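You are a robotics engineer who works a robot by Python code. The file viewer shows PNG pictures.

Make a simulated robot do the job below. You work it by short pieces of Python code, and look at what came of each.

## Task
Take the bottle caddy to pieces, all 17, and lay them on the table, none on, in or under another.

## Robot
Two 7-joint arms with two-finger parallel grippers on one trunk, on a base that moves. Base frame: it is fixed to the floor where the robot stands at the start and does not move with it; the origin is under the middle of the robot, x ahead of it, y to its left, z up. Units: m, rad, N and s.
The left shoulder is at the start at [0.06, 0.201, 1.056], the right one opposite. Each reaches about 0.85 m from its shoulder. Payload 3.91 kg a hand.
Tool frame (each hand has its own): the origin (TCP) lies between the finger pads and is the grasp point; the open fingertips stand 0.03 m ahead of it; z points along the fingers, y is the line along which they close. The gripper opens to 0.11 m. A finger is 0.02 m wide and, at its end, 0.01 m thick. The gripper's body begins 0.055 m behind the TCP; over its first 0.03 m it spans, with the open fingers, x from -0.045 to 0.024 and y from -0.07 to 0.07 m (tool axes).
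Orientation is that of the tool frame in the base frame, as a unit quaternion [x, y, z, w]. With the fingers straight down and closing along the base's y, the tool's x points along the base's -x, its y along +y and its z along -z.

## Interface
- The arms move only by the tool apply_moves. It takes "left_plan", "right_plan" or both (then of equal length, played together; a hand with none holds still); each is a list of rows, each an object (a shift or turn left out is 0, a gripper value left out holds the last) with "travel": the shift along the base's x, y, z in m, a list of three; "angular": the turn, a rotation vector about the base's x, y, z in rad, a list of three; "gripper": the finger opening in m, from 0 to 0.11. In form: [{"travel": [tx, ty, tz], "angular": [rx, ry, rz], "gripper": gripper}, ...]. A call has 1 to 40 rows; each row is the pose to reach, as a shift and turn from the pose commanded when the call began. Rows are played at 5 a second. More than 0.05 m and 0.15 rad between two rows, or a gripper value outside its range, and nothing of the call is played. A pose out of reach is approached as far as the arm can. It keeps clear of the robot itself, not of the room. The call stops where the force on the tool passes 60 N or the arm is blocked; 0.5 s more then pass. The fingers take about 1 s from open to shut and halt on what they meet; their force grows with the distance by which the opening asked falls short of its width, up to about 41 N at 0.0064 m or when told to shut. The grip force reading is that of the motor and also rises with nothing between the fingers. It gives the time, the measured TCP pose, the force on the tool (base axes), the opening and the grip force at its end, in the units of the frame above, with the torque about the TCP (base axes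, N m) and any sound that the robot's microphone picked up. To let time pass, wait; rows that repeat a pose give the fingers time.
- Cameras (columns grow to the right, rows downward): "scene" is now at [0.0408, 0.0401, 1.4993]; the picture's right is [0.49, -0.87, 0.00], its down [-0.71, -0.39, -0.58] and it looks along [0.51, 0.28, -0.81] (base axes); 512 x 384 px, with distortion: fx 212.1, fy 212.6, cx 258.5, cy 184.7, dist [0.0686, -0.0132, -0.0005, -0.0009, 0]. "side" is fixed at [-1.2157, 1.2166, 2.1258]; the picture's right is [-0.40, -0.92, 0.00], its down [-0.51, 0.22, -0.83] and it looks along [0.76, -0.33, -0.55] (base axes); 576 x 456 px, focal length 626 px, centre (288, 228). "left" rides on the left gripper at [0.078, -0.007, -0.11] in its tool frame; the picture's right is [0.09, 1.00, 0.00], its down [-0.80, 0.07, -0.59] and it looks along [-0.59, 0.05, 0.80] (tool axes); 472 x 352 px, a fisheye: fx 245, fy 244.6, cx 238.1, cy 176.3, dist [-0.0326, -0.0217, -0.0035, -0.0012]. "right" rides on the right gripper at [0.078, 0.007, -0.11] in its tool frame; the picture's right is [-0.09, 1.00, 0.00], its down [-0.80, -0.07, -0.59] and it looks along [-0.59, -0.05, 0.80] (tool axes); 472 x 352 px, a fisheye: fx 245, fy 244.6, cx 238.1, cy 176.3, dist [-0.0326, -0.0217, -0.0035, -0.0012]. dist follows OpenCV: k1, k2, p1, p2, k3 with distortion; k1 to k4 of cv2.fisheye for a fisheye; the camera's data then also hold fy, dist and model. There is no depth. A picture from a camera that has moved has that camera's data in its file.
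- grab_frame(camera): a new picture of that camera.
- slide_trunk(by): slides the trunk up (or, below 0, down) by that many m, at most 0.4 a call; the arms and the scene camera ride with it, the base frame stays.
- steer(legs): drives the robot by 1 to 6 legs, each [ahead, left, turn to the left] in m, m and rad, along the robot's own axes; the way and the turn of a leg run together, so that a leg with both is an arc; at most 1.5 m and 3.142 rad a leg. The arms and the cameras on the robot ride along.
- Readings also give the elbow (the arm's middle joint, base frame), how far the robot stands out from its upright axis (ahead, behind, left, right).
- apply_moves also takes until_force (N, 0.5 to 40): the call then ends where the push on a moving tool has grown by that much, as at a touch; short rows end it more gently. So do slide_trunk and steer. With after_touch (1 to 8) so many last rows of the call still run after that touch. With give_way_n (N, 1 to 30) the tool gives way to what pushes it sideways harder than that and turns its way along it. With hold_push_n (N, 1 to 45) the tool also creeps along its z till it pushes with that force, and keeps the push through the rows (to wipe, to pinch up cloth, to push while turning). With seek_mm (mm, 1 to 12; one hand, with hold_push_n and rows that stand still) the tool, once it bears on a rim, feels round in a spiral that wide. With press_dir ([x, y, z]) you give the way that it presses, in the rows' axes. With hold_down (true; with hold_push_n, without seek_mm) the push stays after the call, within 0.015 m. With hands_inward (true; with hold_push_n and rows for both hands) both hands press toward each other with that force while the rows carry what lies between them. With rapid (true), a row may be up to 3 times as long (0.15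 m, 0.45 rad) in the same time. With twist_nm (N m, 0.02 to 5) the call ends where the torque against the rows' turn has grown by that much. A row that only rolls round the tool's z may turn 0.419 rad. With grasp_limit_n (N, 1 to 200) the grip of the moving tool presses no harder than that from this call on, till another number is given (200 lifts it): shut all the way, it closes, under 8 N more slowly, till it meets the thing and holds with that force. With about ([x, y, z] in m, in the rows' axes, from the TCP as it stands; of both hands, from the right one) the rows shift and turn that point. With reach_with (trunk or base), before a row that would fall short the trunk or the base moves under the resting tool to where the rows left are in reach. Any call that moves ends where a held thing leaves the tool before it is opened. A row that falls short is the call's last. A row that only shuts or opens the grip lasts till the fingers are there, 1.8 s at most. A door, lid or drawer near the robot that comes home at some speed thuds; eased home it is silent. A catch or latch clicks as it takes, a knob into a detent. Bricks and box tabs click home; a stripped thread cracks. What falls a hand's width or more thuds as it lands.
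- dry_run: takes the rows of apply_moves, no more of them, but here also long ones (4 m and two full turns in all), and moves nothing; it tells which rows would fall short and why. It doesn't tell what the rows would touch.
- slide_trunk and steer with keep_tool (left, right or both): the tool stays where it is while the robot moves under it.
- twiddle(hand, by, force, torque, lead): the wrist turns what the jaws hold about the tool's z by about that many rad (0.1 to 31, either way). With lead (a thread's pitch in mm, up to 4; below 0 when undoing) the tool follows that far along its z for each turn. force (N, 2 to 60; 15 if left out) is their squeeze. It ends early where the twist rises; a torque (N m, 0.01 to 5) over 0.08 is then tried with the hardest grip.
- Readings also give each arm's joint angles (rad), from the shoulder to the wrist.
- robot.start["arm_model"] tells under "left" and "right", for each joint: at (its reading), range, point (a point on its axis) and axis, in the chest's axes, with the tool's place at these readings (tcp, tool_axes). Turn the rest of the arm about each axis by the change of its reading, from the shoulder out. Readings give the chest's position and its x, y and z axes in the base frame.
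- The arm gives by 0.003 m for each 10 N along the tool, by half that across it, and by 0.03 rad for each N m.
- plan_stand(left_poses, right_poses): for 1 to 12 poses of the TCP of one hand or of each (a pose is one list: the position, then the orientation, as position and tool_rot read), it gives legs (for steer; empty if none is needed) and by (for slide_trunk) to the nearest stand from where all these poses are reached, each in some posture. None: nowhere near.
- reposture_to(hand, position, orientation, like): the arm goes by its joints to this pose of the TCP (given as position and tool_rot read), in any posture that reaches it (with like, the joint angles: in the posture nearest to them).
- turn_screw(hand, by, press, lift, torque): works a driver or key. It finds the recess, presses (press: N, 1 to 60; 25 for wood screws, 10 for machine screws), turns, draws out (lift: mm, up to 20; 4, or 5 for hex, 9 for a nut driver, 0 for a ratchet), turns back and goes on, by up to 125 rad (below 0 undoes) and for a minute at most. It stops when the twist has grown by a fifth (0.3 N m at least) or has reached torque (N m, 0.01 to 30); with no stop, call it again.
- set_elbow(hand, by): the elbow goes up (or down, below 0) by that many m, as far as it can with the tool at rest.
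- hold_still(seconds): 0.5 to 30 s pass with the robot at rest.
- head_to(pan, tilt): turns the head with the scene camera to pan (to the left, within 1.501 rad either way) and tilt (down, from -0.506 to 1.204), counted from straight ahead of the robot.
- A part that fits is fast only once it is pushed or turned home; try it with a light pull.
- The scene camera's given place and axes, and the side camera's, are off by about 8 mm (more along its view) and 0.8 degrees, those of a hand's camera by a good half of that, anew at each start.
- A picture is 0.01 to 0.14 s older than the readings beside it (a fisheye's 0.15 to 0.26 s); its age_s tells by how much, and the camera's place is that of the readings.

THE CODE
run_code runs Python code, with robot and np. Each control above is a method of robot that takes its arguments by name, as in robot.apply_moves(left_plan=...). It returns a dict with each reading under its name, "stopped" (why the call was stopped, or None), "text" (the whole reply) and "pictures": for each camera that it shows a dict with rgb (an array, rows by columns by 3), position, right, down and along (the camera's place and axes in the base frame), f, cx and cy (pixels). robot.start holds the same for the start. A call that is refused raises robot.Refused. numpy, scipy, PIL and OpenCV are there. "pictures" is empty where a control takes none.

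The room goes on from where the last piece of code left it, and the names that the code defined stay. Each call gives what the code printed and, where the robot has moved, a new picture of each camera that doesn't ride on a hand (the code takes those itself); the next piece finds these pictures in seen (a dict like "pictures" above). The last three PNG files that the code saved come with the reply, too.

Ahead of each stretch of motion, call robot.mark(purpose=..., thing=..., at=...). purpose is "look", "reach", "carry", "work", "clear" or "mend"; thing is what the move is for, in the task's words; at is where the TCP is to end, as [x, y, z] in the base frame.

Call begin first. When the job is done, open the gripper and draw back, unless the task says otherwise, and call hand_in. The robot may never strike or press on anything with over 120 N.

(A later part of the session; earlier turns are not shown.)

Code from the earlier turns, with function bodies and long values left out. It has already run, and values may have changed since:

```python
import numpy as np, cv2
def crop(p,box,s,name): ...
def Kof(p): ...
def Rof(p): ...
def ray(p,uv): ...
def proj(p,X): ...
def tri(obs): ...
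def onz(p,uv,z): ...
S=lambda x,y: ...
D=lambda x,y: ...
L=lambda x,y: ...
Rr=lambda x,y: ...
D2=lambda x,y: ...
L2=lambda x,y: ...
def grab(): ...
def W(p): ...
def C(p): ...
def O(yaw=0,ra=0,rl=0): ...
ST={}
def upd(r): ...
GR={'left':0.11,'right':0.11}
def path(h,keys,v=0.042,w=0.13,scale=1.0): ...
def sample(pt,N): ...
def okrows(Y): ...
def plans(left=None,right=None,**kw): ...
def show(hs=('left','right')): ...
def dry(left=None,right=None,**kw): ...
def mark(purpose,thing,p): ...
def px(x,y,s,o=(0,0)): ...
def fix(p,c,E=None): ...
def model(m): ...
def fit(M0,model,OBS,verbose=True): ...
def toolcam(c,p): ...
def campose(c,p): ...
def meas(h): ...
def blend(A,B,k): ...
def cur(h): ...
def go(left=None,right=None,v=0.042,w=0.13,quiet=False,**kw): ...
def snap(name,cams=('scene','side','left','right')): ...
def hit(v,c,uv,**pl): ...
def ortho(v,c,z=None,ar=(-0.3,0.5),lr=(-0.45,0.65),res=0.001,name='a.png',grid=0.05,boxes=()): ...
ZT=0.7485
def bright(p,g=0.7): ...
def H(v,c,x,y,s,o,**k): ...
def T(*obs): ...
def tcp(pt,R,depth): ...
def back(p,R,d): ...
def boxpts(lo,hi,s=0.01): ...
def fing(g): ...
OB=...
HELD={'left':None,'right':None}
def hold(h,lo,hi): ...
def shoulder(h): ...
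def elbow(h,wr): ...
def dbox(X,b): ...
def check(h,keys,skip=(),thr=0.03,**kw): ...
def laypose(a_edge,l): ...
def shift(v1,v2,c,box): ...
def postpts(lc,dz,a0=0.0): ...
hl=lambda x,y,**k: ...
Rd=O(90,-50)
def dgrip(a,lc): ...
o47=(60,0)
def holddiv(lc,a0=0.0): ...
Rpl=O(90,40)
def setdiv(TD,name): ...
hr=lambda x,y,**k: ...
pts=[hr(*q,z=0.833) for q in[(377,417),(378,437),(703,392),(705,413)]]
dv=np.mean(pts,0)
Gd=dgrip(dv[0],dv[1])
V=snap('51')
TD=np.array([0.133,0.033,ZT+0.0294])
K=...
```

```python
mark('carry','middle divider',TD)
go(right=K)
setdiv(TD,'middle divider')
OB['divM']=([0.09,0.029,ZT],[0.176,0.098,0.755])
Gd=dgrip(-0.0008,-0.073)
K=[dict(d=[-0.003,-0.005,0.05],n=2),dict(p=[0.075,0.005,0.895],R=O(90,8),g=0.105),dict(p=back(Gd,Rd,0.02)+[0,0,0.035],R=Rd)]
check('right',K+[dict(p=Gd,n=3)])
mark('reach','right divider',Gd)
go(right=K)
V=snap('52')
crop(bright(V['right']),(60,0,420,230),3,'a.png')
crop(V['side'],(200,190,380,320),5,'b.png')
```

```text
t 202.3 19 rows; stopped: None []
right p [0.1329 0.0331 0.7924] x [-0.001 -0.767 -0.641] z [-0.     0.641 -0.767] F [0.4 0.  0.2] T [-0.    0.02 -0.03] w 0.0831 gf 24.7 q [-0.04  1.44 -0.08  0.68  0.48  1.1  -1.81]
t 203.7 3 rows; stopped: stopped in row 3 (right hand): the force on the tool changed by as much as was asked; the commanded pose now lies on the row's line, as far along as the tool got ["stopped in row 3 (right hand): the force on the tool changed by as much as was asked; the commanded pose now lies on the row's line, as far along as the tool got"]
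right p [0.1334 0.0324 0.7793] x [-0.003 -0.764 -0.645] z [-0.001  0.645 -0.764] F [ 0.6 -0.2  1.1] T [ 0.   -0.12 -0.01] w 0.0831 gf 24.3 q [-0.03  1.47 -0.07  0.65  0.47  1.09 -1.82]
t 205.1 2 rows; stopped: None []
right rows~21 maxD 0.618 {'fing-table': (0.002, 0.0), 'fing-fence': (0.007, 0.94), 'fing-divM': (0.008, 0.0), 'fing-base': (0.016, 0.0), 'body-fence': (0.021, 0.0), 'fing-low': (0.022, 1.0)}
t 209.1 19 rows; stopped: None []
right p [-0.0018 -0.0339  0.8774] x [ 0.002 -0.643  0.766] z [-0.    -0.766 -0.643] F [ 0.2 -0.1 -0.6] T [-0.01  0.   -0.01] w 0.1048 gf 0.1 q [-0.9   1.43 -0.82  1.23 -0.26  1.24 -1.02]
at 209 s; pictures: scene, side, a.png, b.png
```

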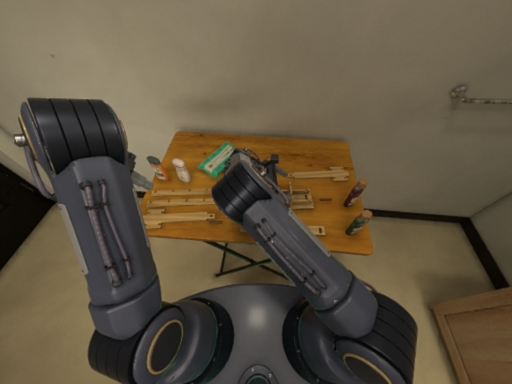

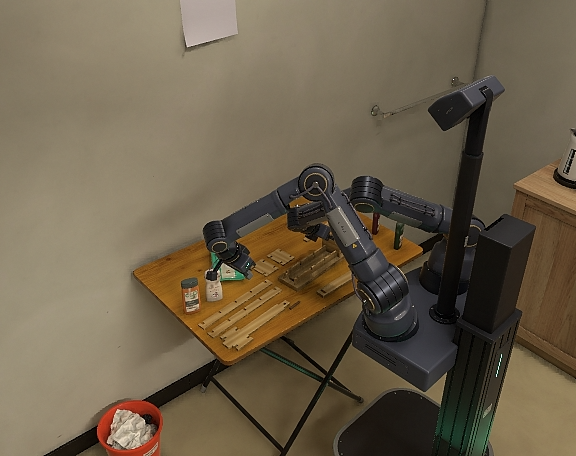

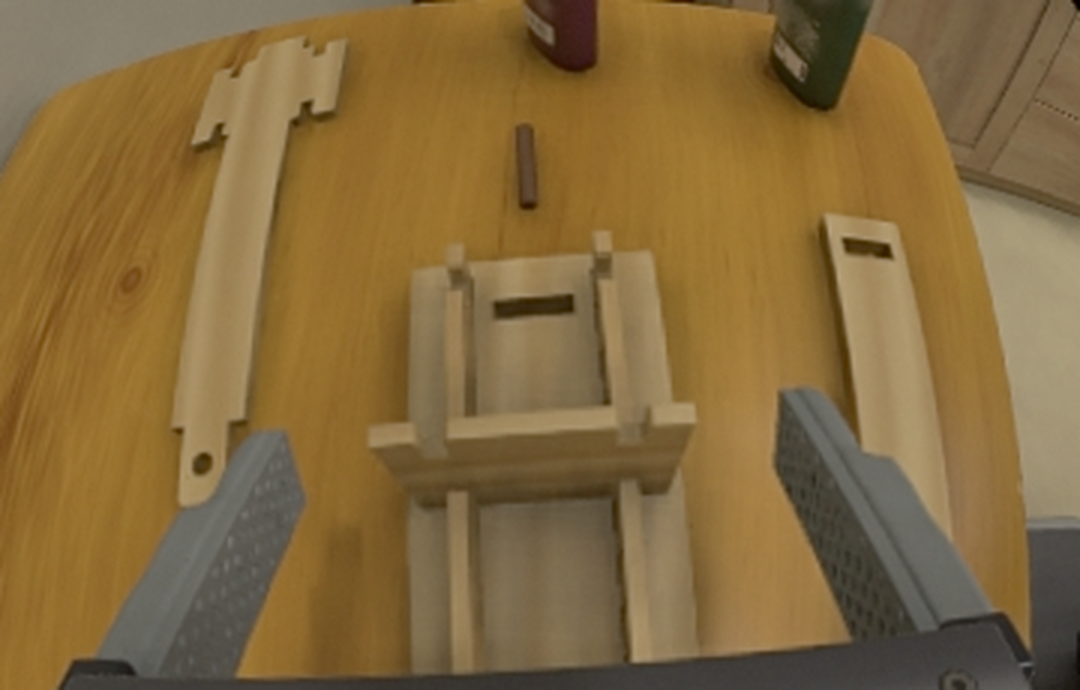

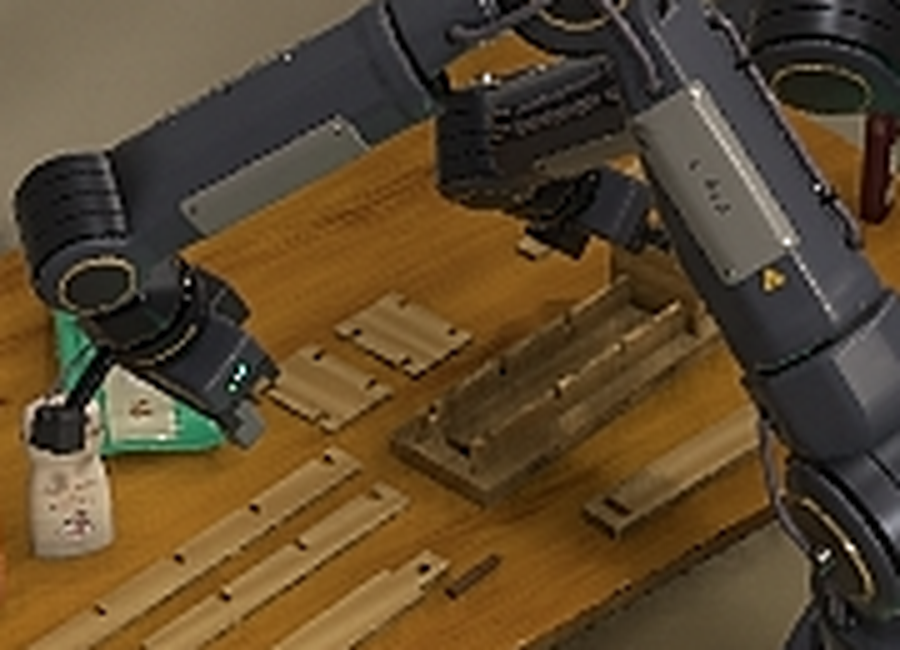

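```python
hr=lambda x,y,**k:H('52','right',x,y,3,o47,**k)
pts=[hr(*q,z=0.833) for q in[(369,427),(370,447),(694,403),(696,424)]]; print(pts)
print('slats',[hr(*q,z=0.794) for q in[(448,245),(464,244),(452,660),(471,660),(593,232),(610,231),(630,655),(649,655)]])
dv=np.mean(pts,0); Gd=dgrip(dv[0],dv[1]); print(Gd)
go(right=[dict(p=Gd,R=Rd,n=3)])
go(right=[dict(g=0.0,n=1)],grasp_limit_n=28)
if 0.078<ST['right_grip_width']<0.086:
    mark('work','right divider',Gd+[0,0,0.035])
    go(right=[dict(d=[0,0,0.018],n=3)],until_force=4)
V=snap('53')
crop(bright(V['right']),(60,0,420,230),3,'a.png')
crop(V['side'],(260,210,370,300),8,'c.png')
holddiv(dv[1],dv[0])
del OB['fence']
TD=np.array([0.133,-0.055,ZT+0.0294])
K=[dict(d=[0,0,0.026],n=3),dict(p=[0.05,-0.052,0.885],R=O(90,-8)),dict(p=[0.12,-0.055,0.845],R=O(90,31)),dict(p=TD+[0,0,0.014],R=Rpl)]
check('right',K); dry(right=K)
```

```text
[array([ 0.0412, -0.0758,  0.833 ]), array([ 0.0408, -0.0702,  0.833 ]), array([-0.0419, -0.0756,  0.833 ]), array([-0.0417, -0.0698,  0.833 ])]
slats [array([ 0.0271, -0.1599,  0.794 ]), array([ 0.0214, -0.1596,  0.794 ]), array([ 0.028 , -0.0183,  0.794 ]), array([ 0.0225, -0.0181,  0.794 ]), array([-0.0237, -0.1601,  0.794 ]), array([-0.0297, -0.1601,  0.794 ]), array([-0.0229, -0.0168,  0.794 ]), array([-0.0283, -0.0164,  0.794 ])]
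[-4.000e-04 -4.925e-02  8.300e-01]
t 210.2 3 rows; stopped: None []
right p [-4.000e-04 -4.960e-02  8.297e-01] x [ 0.    -0.643  0.766] z [ 0.002 -0.766 -0.643] F [ 0.2 -0.2 -0.2] T [-0.01  0.   -0.04] w 0.1048 gf 0.0 q [-0.85  1.51 -0.81  1.23 -0.26  1.16 -0.97]
t 211.3 1 rows; stopped: None []
right p [-4.000e-04 -4.970e-02  8.295e-01] x [ 0.001 -0.642  0.767] z [ 0.002 -0.767 -0.642] F [-0.2  0.3  0.2] T [-0.01 -0.02 -0.02] w 0.0831 gf 24.3 q [-0.85  1.51 -0.81  1.22 -0.26  1.16 -0.97]
t 212.5 3 rows; stopped: None []
right p [-4.000e-04 -4.930e-02  8.476e-01] x [ 0.001 -0.641  0.768] z [ 0.002 -0.768 -0.641] F [ 0.3 -0.1  0. ] T [0.01 0.01 0.  ] w 0.083 gf 24.5 q [-0.86  1.47 -0.81  1.24 -0.27  1.18 -0.99]
right rows~19 maxD 0.617 {'held-low': (-0.011, 0.0), 'fing-table': (0.014, 1.0), 'held-table': (0.017, 1.0), 'held-base': (0.018, 0.0), 'held-divM': (0.023, 1.0), 'held-postRflat': (0.024, 1.0), 'fing-low': (0.026, 0.0)}
20 rows; every row is in reach
at 212 s; pictures: scene, side, a.png, c.png
```

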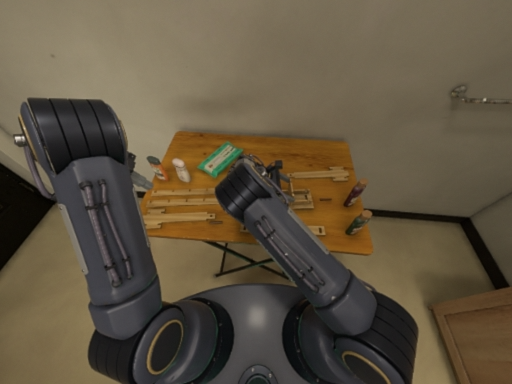

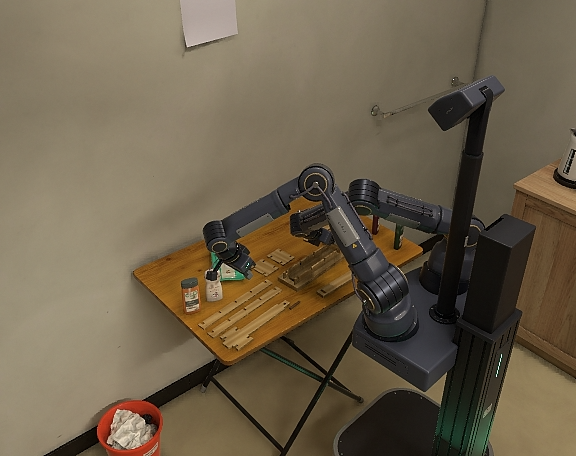

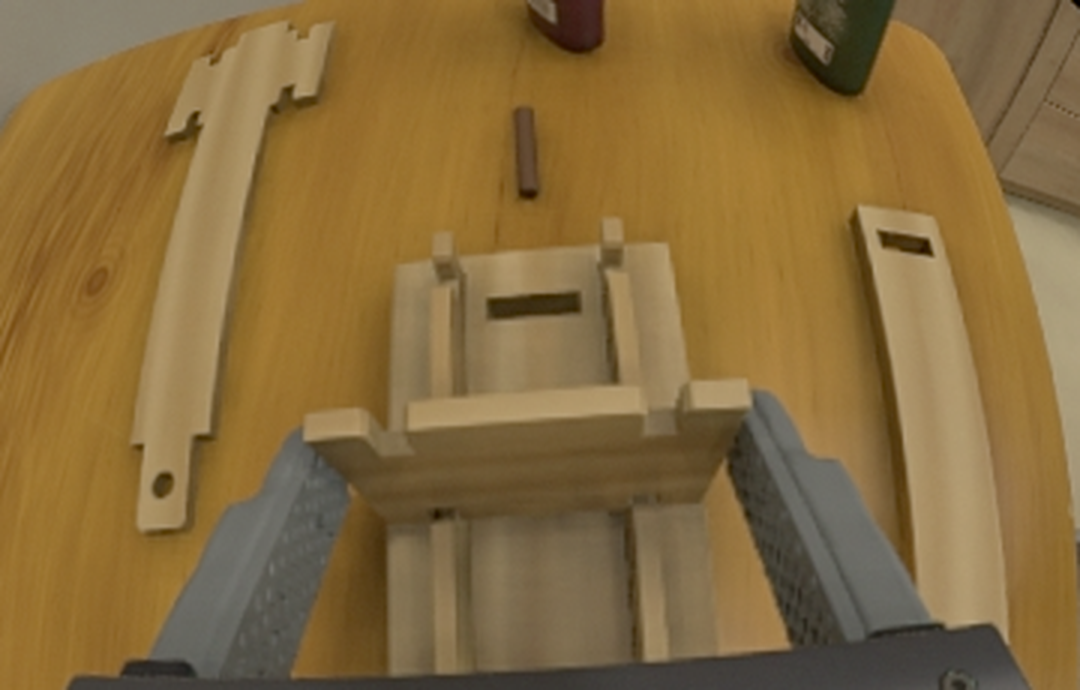

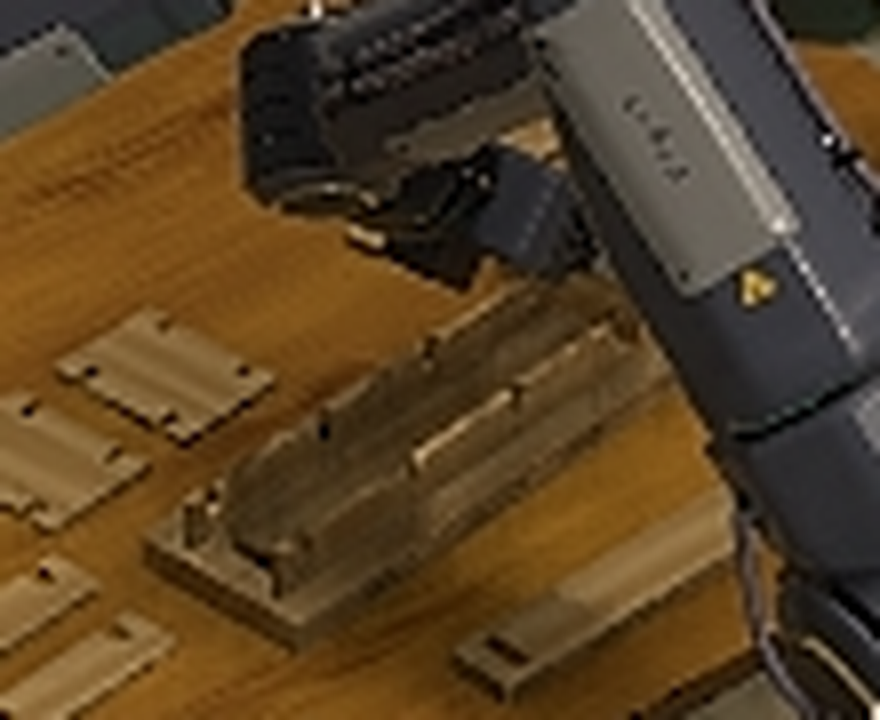

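```python
mark('carry','right divider',TD)
go(right=K)
setdiv(TD,'right divider')
OB['divR']=([0.09,-0.059,ZT],[0.176,0.01,0.755])
Gs=np.array([0.025,-0.02,0.81])
K=[dict(d=[-0.003,-0.005,0.04],n=2),dict(p=[0.08,-0.04,0.855],R=O(90,20),g=0.05),dict(p=Gs+[0,0,0.038],R=O(90),g=0.026)]
check('right',K+[dict(p=Gs,n=3)])
mark('reach','far lower slat',Gs)
go(right=K)
V=snap('54')
crop(bright(V['right']),(60,0,420,230),3,'a.png')
crop(V['side'],(220,190,400,320),5,'b.png')
```

```text
t 217.7 20 rows; stopped: None []
right p [ 0.1329 -0.0553  0.7923] x [-0.001 -0.766 -0.643] z [-0.     0.643 -0.766] F [-0.5  0.  -0.2] T [-0.06  0.02  0.03] w 0.083 gf 23.7 q [ 0.1   1.4  -0.06  0.64  0.43  1.2  -1.9 ]
t 219.1 3 rows; stopped: stopped in row 3 (right hand): the force on the tool changed by as much as was asked; the commanded pose now lies on the row's line, as far along as the tool got ["stopped in row 3 (right hand): the force on the tool changed by as much as was asked; the commanded pose now lies on the row's line, as far along as the tool got"]
right p [ 0.136  -0.0542  0.7788] x [-0.002 -0.765 -0.644] z [ 0.     0.644 -0.765] F [-0.  -0.5 -0.5] T [-0.01  0.03  0.  ] w 0.0831 gf 24.5 q [ 0.11  1.44 -0.05  0.6   0.43  1.2  -1.91]
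t 220.3 2 rows; stopped: None []
right rows~12 maxD 0.622 {'fing-low': (-0.015, 1.0), 'fing-table': (0.001, 0.0), 'fing-divR': (0.006, 0.0), 'fing-base': (0.013, 1.0), 'fing-postRflat': (0.024, 0.0)}
t 222.8 10 rows; stopped: None []
right p [ 0.0243 -0.0202  0.8477] x [ 0. -1.  0.] z [ 0.001 -0.    -1.   ] F [ 0.1 -0.4 -0.1] T [-0.03 -0.03  0.01] w 0.055 gf 0.1 q [-0.5   1.06 -0.46  1.37  0.08  0.84 -1.42]
at 223 s; pictures: scene, side, a.png, b.png
```

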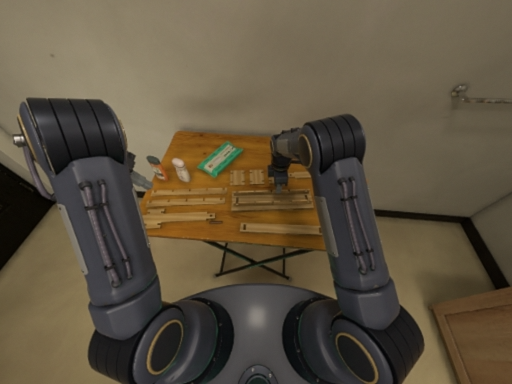

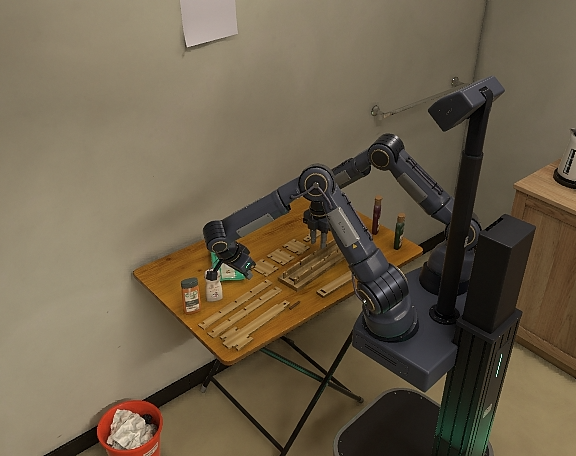

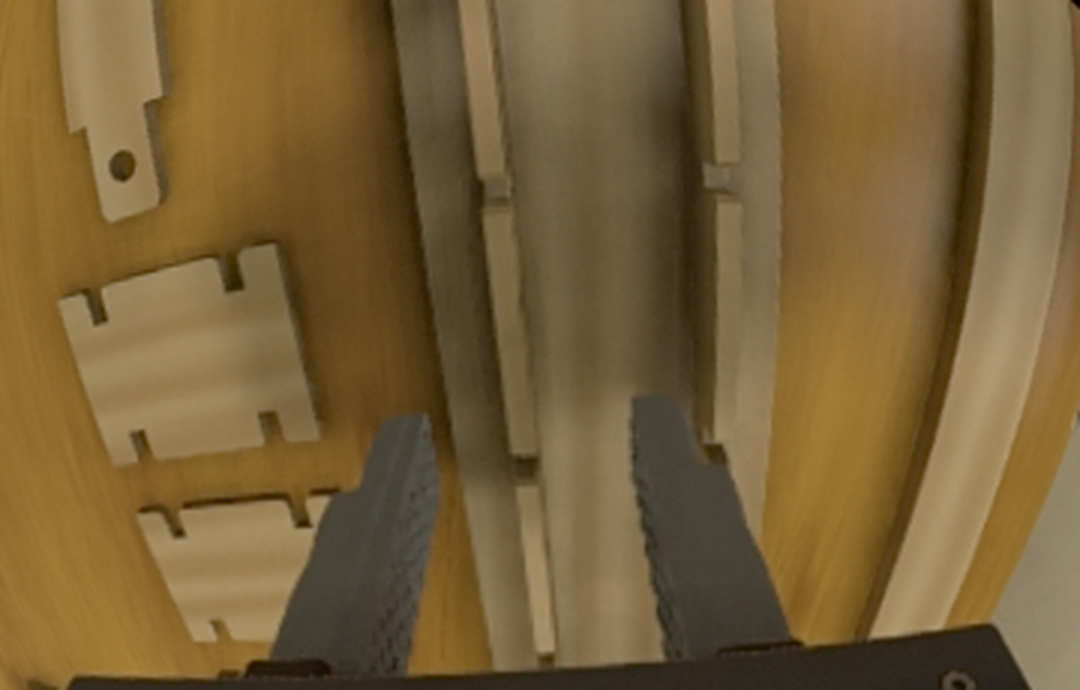

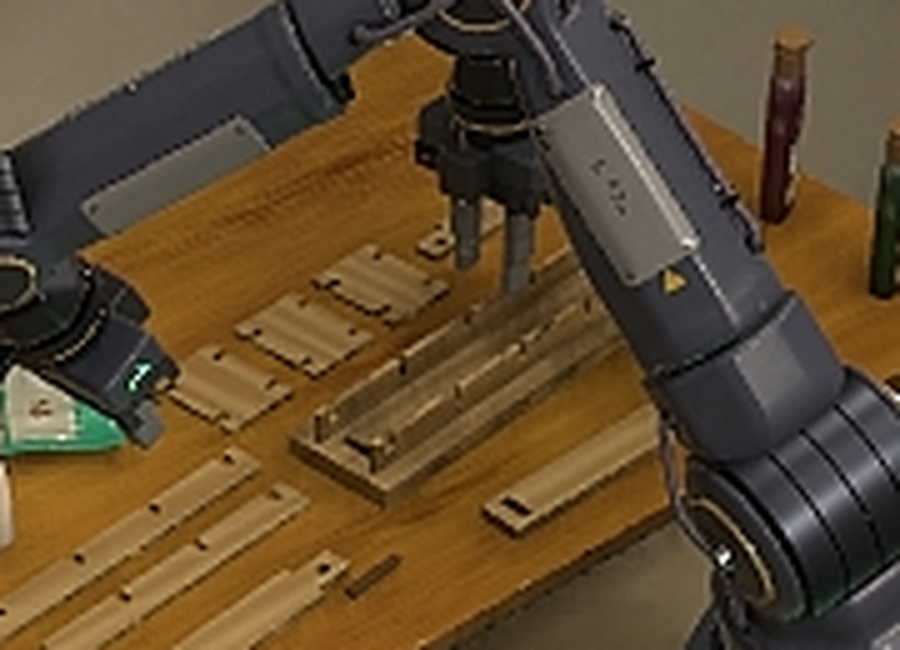

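```python
V=snap('55',('right',))
crop(bright(V['right']),(60,0,420,230),3,'a.png')
hr=lambda x,y,**k:H('54','right',x,y,3,o47,**k)
print('far',[hr(*q,z=0.794) for q in[(460,10),(487,10),(484,210),(511,208),(510,453),(534,452),(537,650),(555,650)]])
print('near',[hr(*q,z=0.794) for q in[(707,10),(734,10),(717,200),(742,198),(716,440),(736,440)]])
```

```text
far [array([ 0.0301, -0.1129,  0.794 ]), array([ 0.0247, -0.1122,  0.794 ]), array([ 0.03 , -0.067,  0.794]), array([ 0.0242, -0.0668,  0.794 ]), array([ 0.0308, -0.006 ,  0.794 ]), array([ 0.0249, -0.0057,  0.794 ]), array([0.0304, 0.0633, 0.794 ]), array([0.0249, 0.0638, 0.794 ])]
near [array([-0.0202, -0.1104,  0.794 ]), array([-0.026 , -0.1107,  0.794 ]), array([-0.0202, -0.0663,  0.794 ]), array([-0.0258, -0.0668,  0.794 ]), array([-0.0206, -0.0057,  0.794 ]), array([-0.0258, -0.0054,  0.794 ])]
at 223 s; pictures: a.png
```

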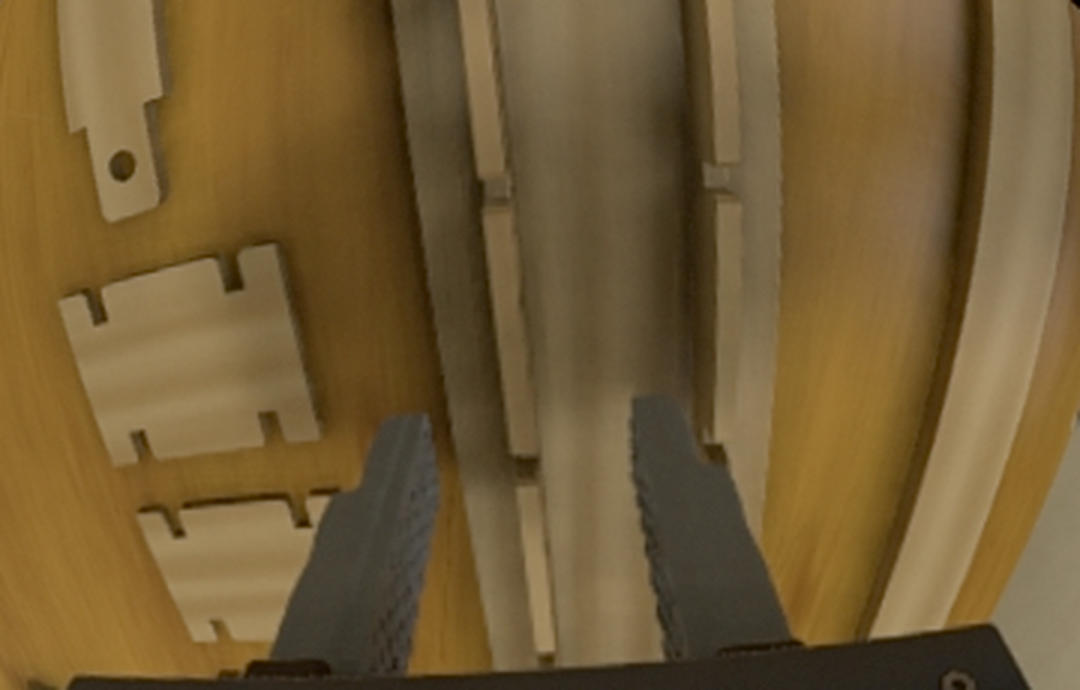

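```python
Gs=np.array([0.0272,-0.02,0.81])
go(right=[dict(p=Gs,n=3)])
go(right=[dict(g=0.0,n=1)],grasp_limit_n=25)
if 0.004<ST['right_grip_width']<0.009:
    mark('work','far lower slat',Gs+[0,0,0.02])
    go(right=[dict(d=[0,0,0.012],n=2)],until_force=4)
V=snap('56')
crop(bright(V['right']),(60,0,420,230),3,'a.png')
crop(V['side'],(260,210,370,300),8,'c.png')
crop(V['scene'],(215,150,345,225),8,'b.png')
```

```text
t 224.7 3 rows; stopped: None []
right p [ 0.0269 -0.0205  0.8107] x [ 0.001 -1.     0.002] z [-0.002 -0.002 -1.   ] F [0.8 0.2 1. ] T [-0.03 -0.01  0.01] w 0.0259 gf 0.1 q [-0.46  1.14 -0.44  1.34  0.08  0.8  -1.42]
t 225.9 1 rows; stopped: None []
right p [ 0.0267 -0.0207  0.8111] x [ 0.001 -1.     0.003] z [-0.    -0.003 -1.   ] F [-0.   0.4  2.3] T [ 0.03 -0.01 -0.05] w 0.0049 gf 25.6 q [-0.47  1.14 -0.44  1.34  0.08  0.79 -1.42]
t 227.7 2 rows; stopped: None []
right p [ 0.0267 -0.0207  0.823 ] x [ 0.001 -1.     0.004] z [ 0.001 -0.004 -1.   ] F [0.4 0.1 0.2] T [-0.01  0.02 -0.01] w 0.0049 gf 25.3 q [-0.47  1.12 -0.44  1.35  0.07  0.81 -1.42]
at 228 s; pictures: scene, side, a.png, c.png, b.png
```

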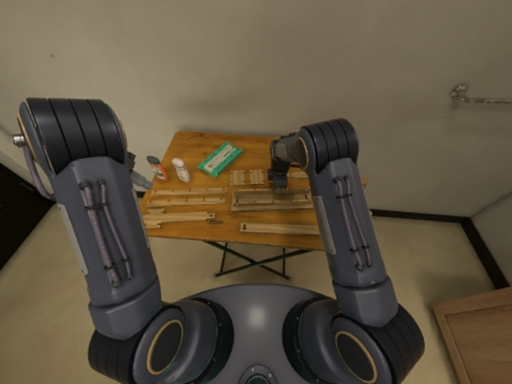

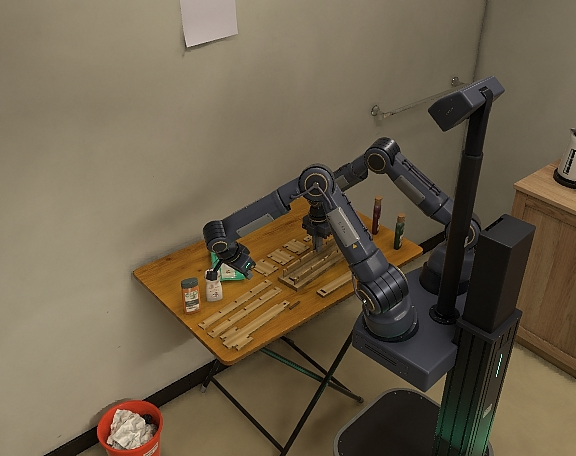

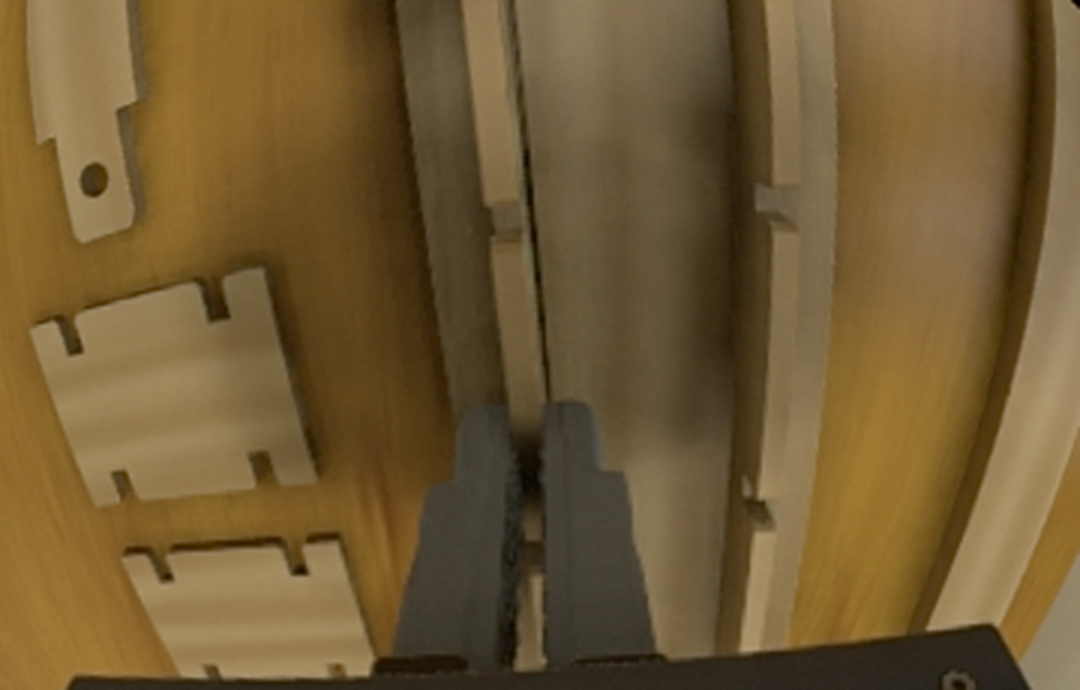

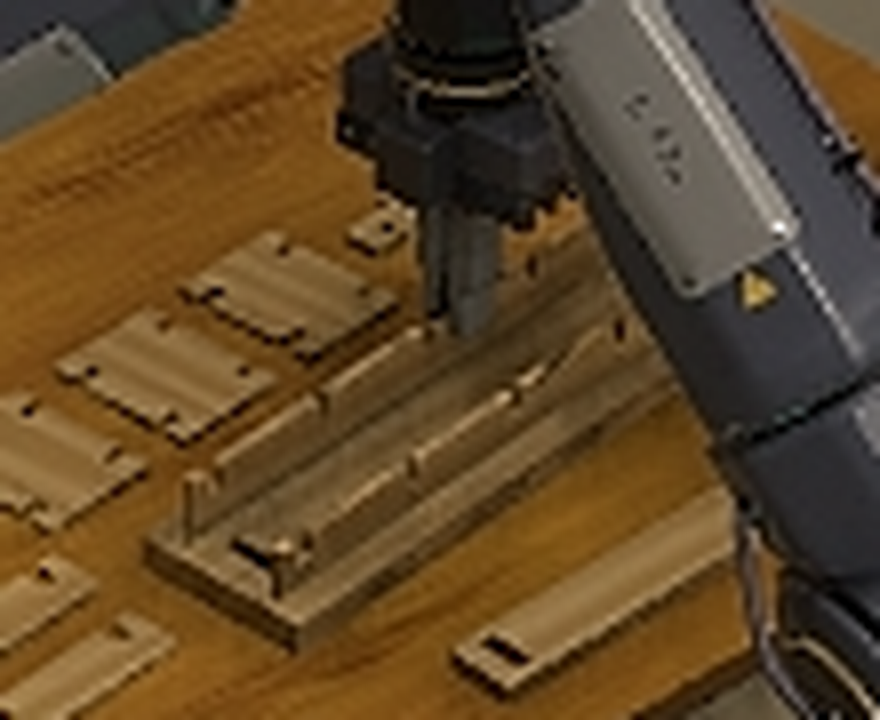

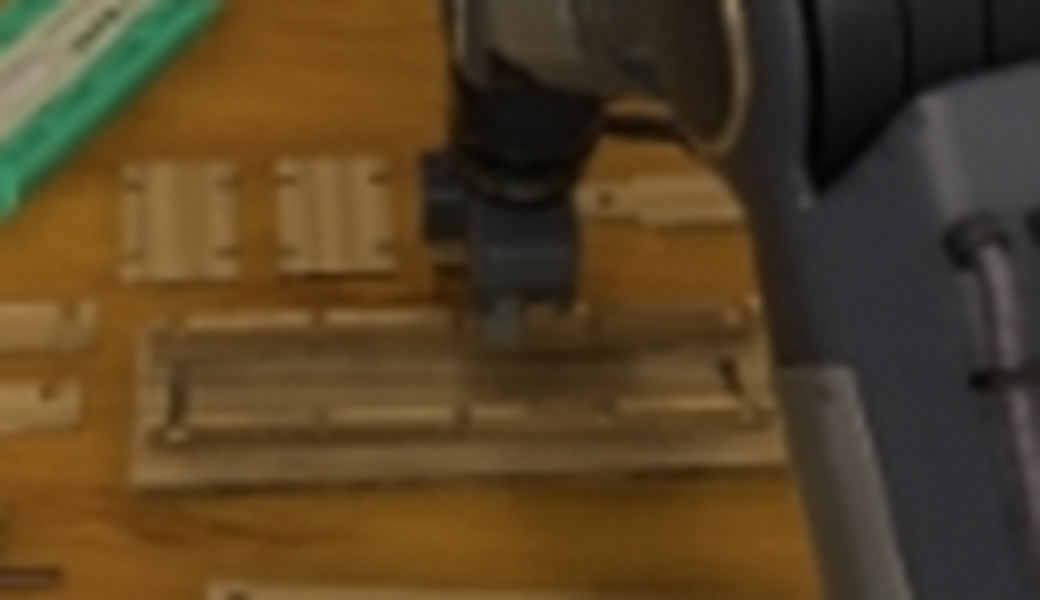

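```python
print(cur('right'), meas('right'))
print(OB)
print(HELD, GR)
```

```text
(array([ 0.02689207, -0.02093619,  0.82269   ]), Rotation.from_matrix(array([[ 7.89122005e-04, -9.99998627e-01,  1.45742669e-03],
                            [-9.99989000e-01, -7.95851215e-04, -4.62239220e-03],
                            [ 4.62354574e-03, -1.45376303e-03, -9.99988255e-01]]))) (array([ 0.02670676, -0.020606  ,  0.8228    ]), Rotation.from_matrix(array([[ 2.41701788e-04, -9.99994664e-01,  3.25776738e-03],
                            [-9.99987282e-01, -2.58109071e-04, -5.03687875e-03],
                            [ 5.03769274e-03, -3.25650852e-03, -9.99982008e-01]])))
{'table': ([-0.24, -0.43, 0.7], [0.47, 0.56, 0.7485]), 'base': ([-0.046, -0.167, 0.7485], [0.05, 0.167, 0.7667]), 'wipes': ([0.125, 0.225, 0.7485], [0.38, 0.34, 0.775]), 'purple': ([-0.045, -0.35, 0.7485], [0.002, -0.29, 0.905]), 'orange': ([0.118, 0.45, 0.7485], [0.163, 0.51, 0.878]), 'green': ([-0.167, -0.324, 0.7485], [-0.127, -0.266, 0.89]), 'white': ([0.115, 0.36, 0.7485], [0.167, 0.42, 0.868]), 'handle': ([-0.165, -0.193, 0.7485], [-0.1, 0.133, 0.761]), 'pinL': ([-0.094, 0.204, 0.7485], [-0.086, 0.255, 0.757]), 'pinR': ([-0.004, -0.254, 0.7485], [0.004, -0.203, 0.757]), 'slat1': ([0.047, 0.19, 0.7485], [0.078, 0.517, 0.755]), 'slat2': ([-0.003, 0.193, 0.7485], [0.026, 0.52, 0.755]), 'low': ([-0.03, -0.16, 0.76], [0.031, 0.16, 0.795]), 'postLflat': ([-0.104, 0.235, 0.7485], [-0.019, 0.525, 0.756]), 'postRflat': ([0.094, -0.372, 0.7485], [0.18, -0.08, 0.756]), 'wipes2': ([0.17, 0.195, 0.7485], [0.38, 0.34, 0.775]), 'wipes3': ([0.21, 0.16, 0.7485], [0.38, 0.34, 0.775]), 'wipes4': ([0.26, 0.12, 0.7485], [0.38, 0.34, 0.775]), 'divL': ([0.09, 0.117, 0.7485], [0.176, 0.186, 0.755]), 'divM': ([0.09, 0.029, 0.7485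], [0.176, 0.098, 0.755]), 'divR': ([0.09, -0.059, 0.7485], [0.176, 0.01, 0.755])}
{'left': None, 'right': None} {'left': 0.0, 'right': 0.0}
at 228 s; pictures: none, as the robot has not moved
```

```python
p,R=cur('right')
mark('carry','far lower slat',p+[0,0,0.04])
r=go(right=[dict(d=[0,0,0.04],n=4)])
v=snap('57')
crop(v['scene'],(180,60,460,280),4,'a.png')
crop(v['side'],(230,150,450,330),5,'b.png')
crop(v['right'],(0,0,472,352),2,'c.png')
```

```text
t 229.0 4 rows; stopped: None []
right p [ 0.0268 -0.0211  0.8626] x [ 0.001 -1.     0.005] z [ 0.002 -0.005 -1.   ] F [ 1.2 -0.2 -1.2] T [0.01 0.04 0.03] w 0.0048 gf 25.3 q [-0.51  1.04 -0.47  1.35  0.07  0.88 -1.42]
at 229 s; pictures: scene, side, a.png, b.png, c.png
```

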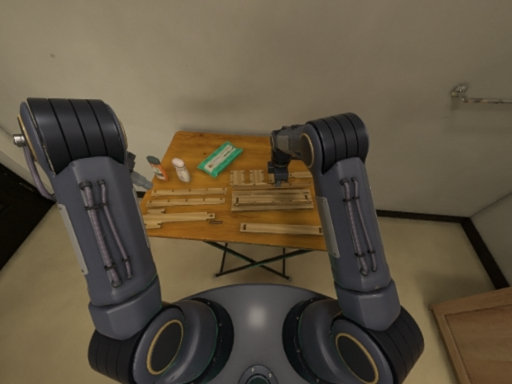

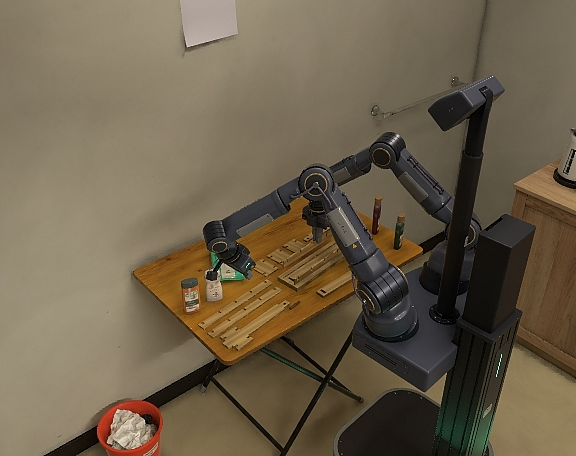

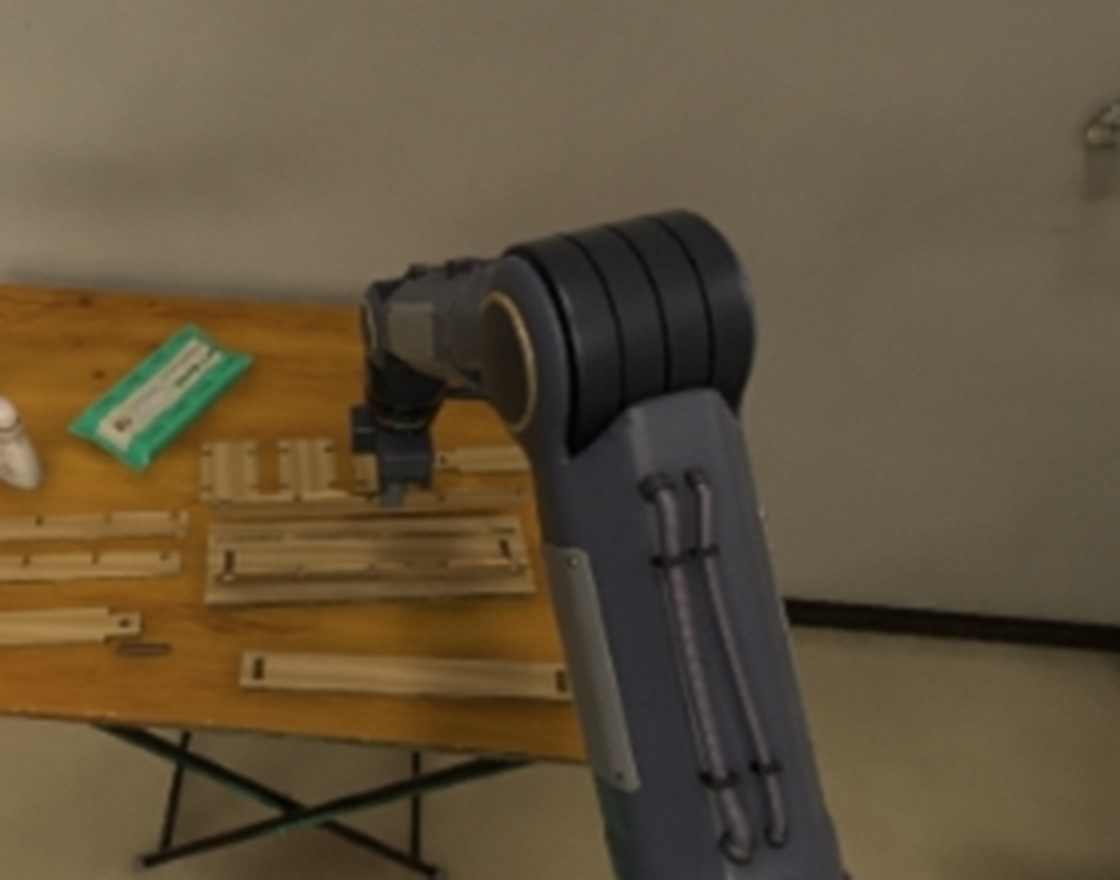

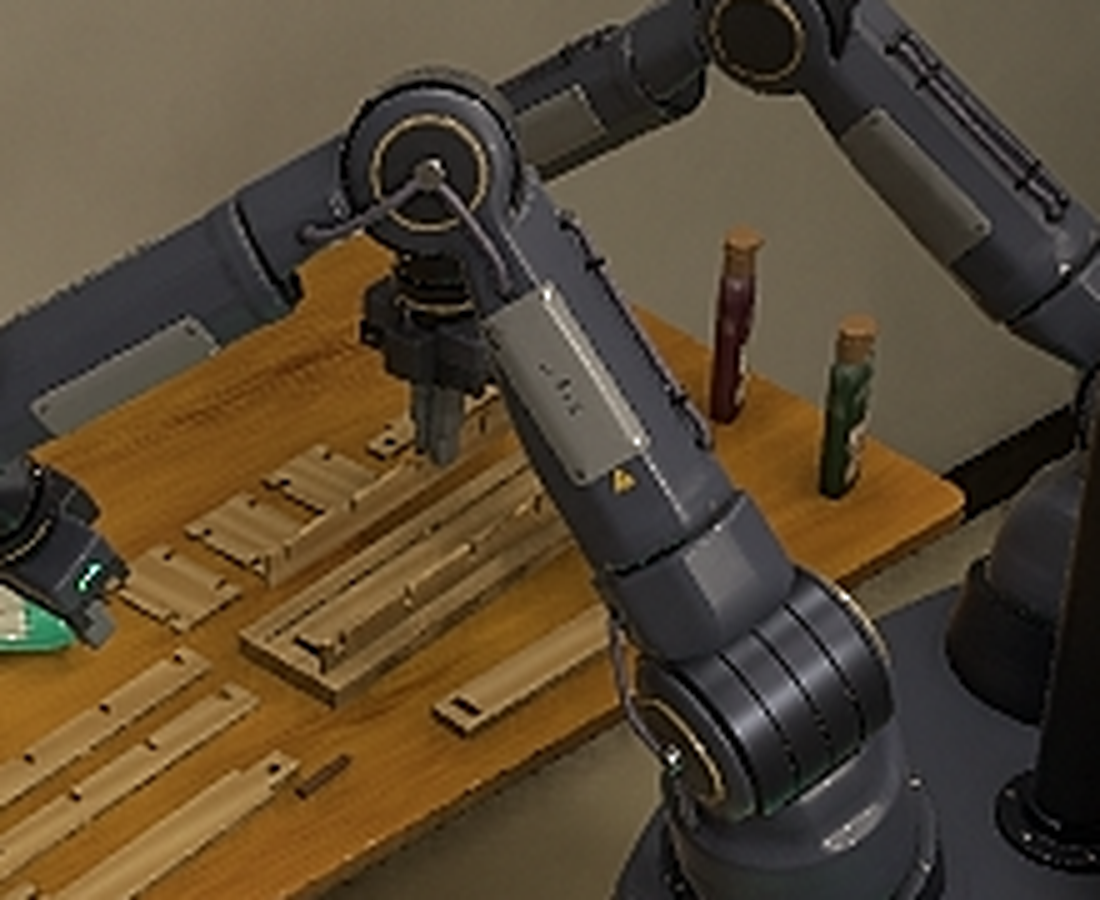

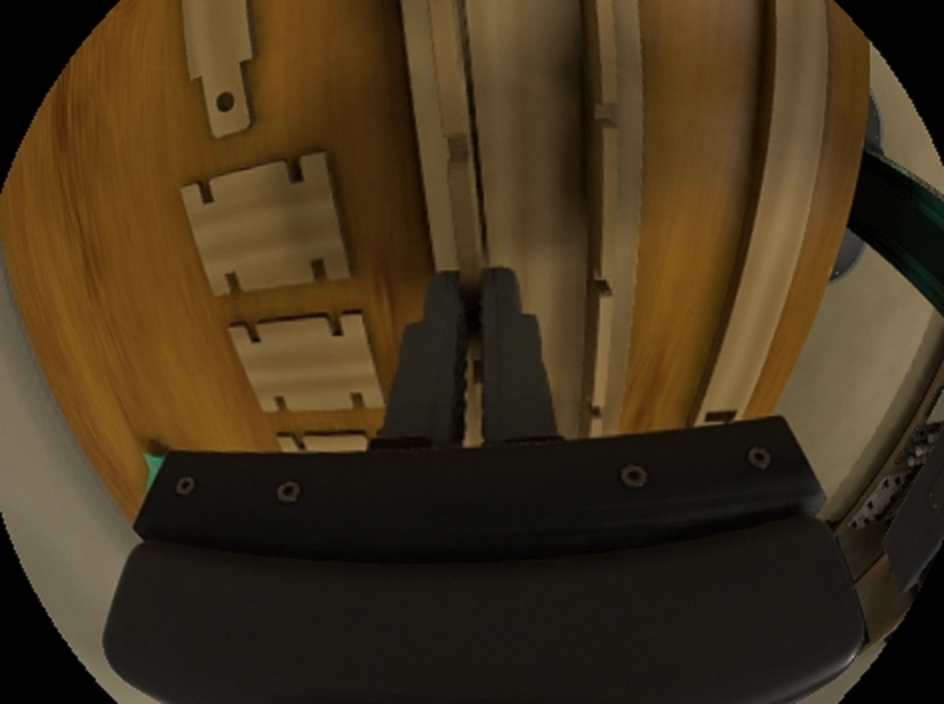

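```python
crop(v['side'],(268,228,338,298),14,'a.png')
crop(v['scene'],(222,165,322,225),11,'b.png')
crop(bright(v['left']),(0,0,472,352),2,'c.png')
```

```text
at 229 s; pictures: a.png, b.png, c.png
```

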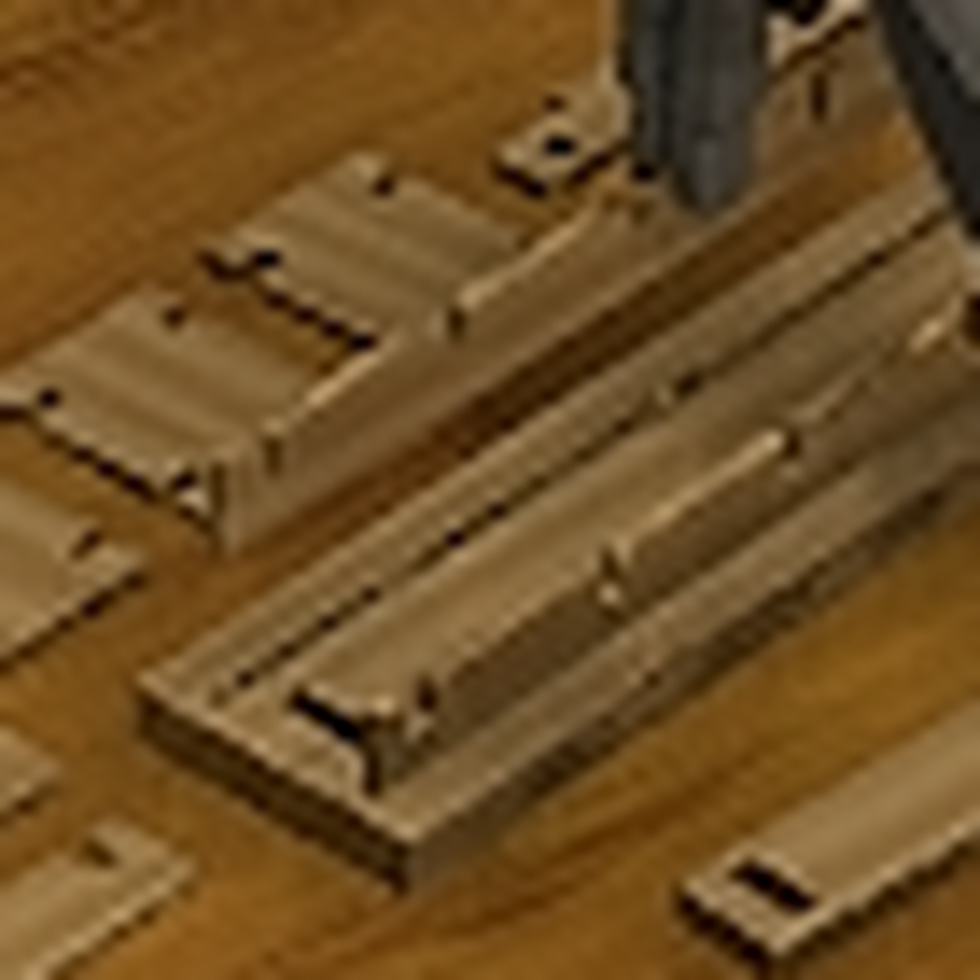

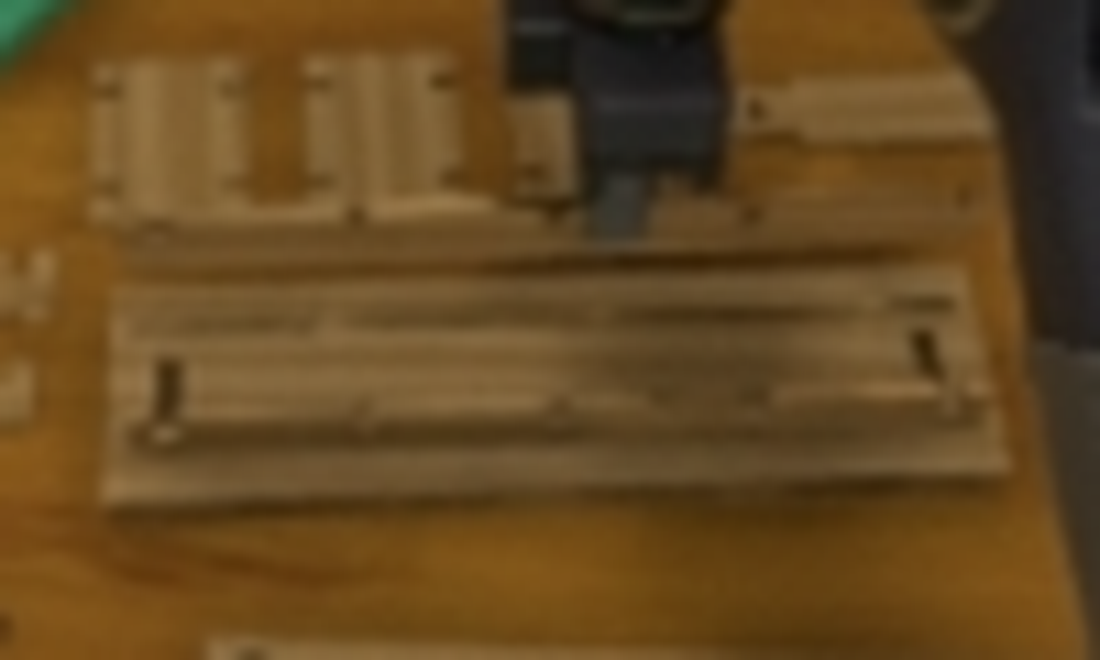

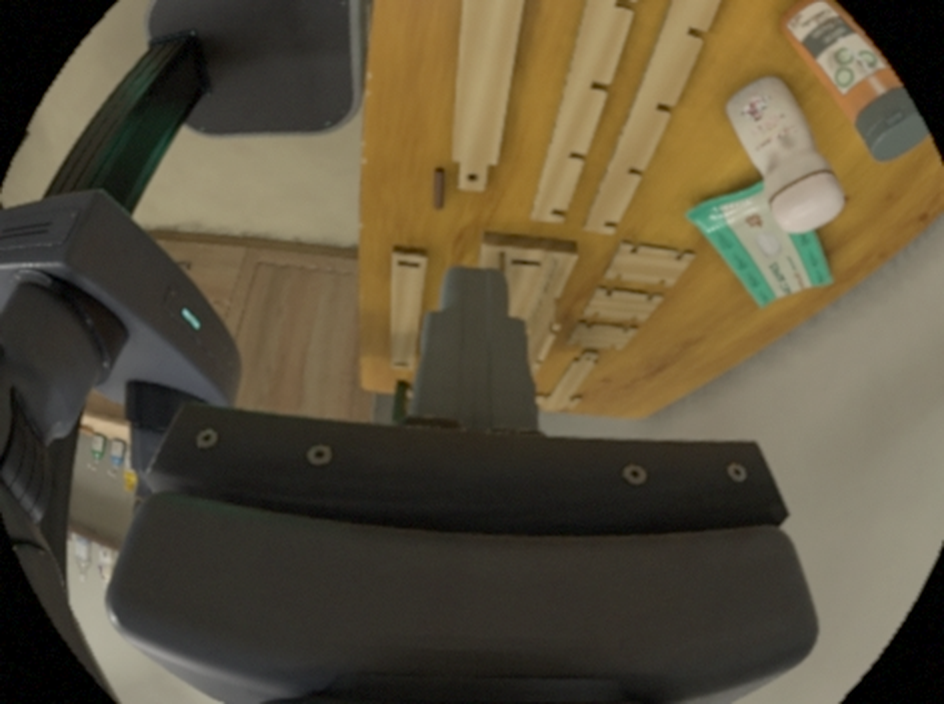

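```python
o=(268,228)
for n,(x,y) in dict(top=(228,462),bot=(228,550),notch=(272,445),notch_b=(272,468),bot2=(600,292),top2=(600,210)).items():
    print(n,H('57','side',x,y,14,o,a=0.024).round(4), H('57','side',x,y,14,o,l=0.16).round(4))
for n,(x,y) in dict(ntop=(385,722),nbot=(385,790),bt=(410,842),bb=(410,888)).items():
    print(n,H('57','side',x,y,14,o,l=0.16).round(4))
o=(222,165)
for n,(x,y) in dict(top=(355,205),bot=(355,258),tl=(125,228),bl=(130,268),tr=(990,178),br=(985,228)).items():
    print(n,H('57','scene',x,y,11,o,a=0.024).round(4))
ortho('57','scene',name='a.png')
```

```text
top [0.024  0.1583 0.84  ] [0.0224 0.16   0.8418]
bot [0.024  0.1585 0.813 ] [0.0226 0.16   0.8146]
notch [0.024  0.1422 0.8365] [0.0076 0.16   0.8543]
notch_b [0.024  0.1422 0.8295] [0.0077 0.16   0.8473]
bot2 [0.024  0.0171 0.8175] [-0.0958  0.16    0.9495]
top2 [0.024  0.0179 0.8437] [-0.0953  0.16    0.9723]
ntop [-0.0299  0.16    0.7883]
nbot [-0.0301  0.16    0.7671]
bt [-0.0385  0.16    0.7552]
bb [-0.0386  0.16    0.7406]
top [0.024  0.074  0.8427]
bot [0.024  0.0744 0.8102]
tl [0.024  0.1576 0.8335]
bl [0.024  0.158  0.8086]
tr [ 0.024  -0.1559  0.8464]
br [ 0.024  -0.1603  0.8159]
at 229 s; pictures: a.png
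```

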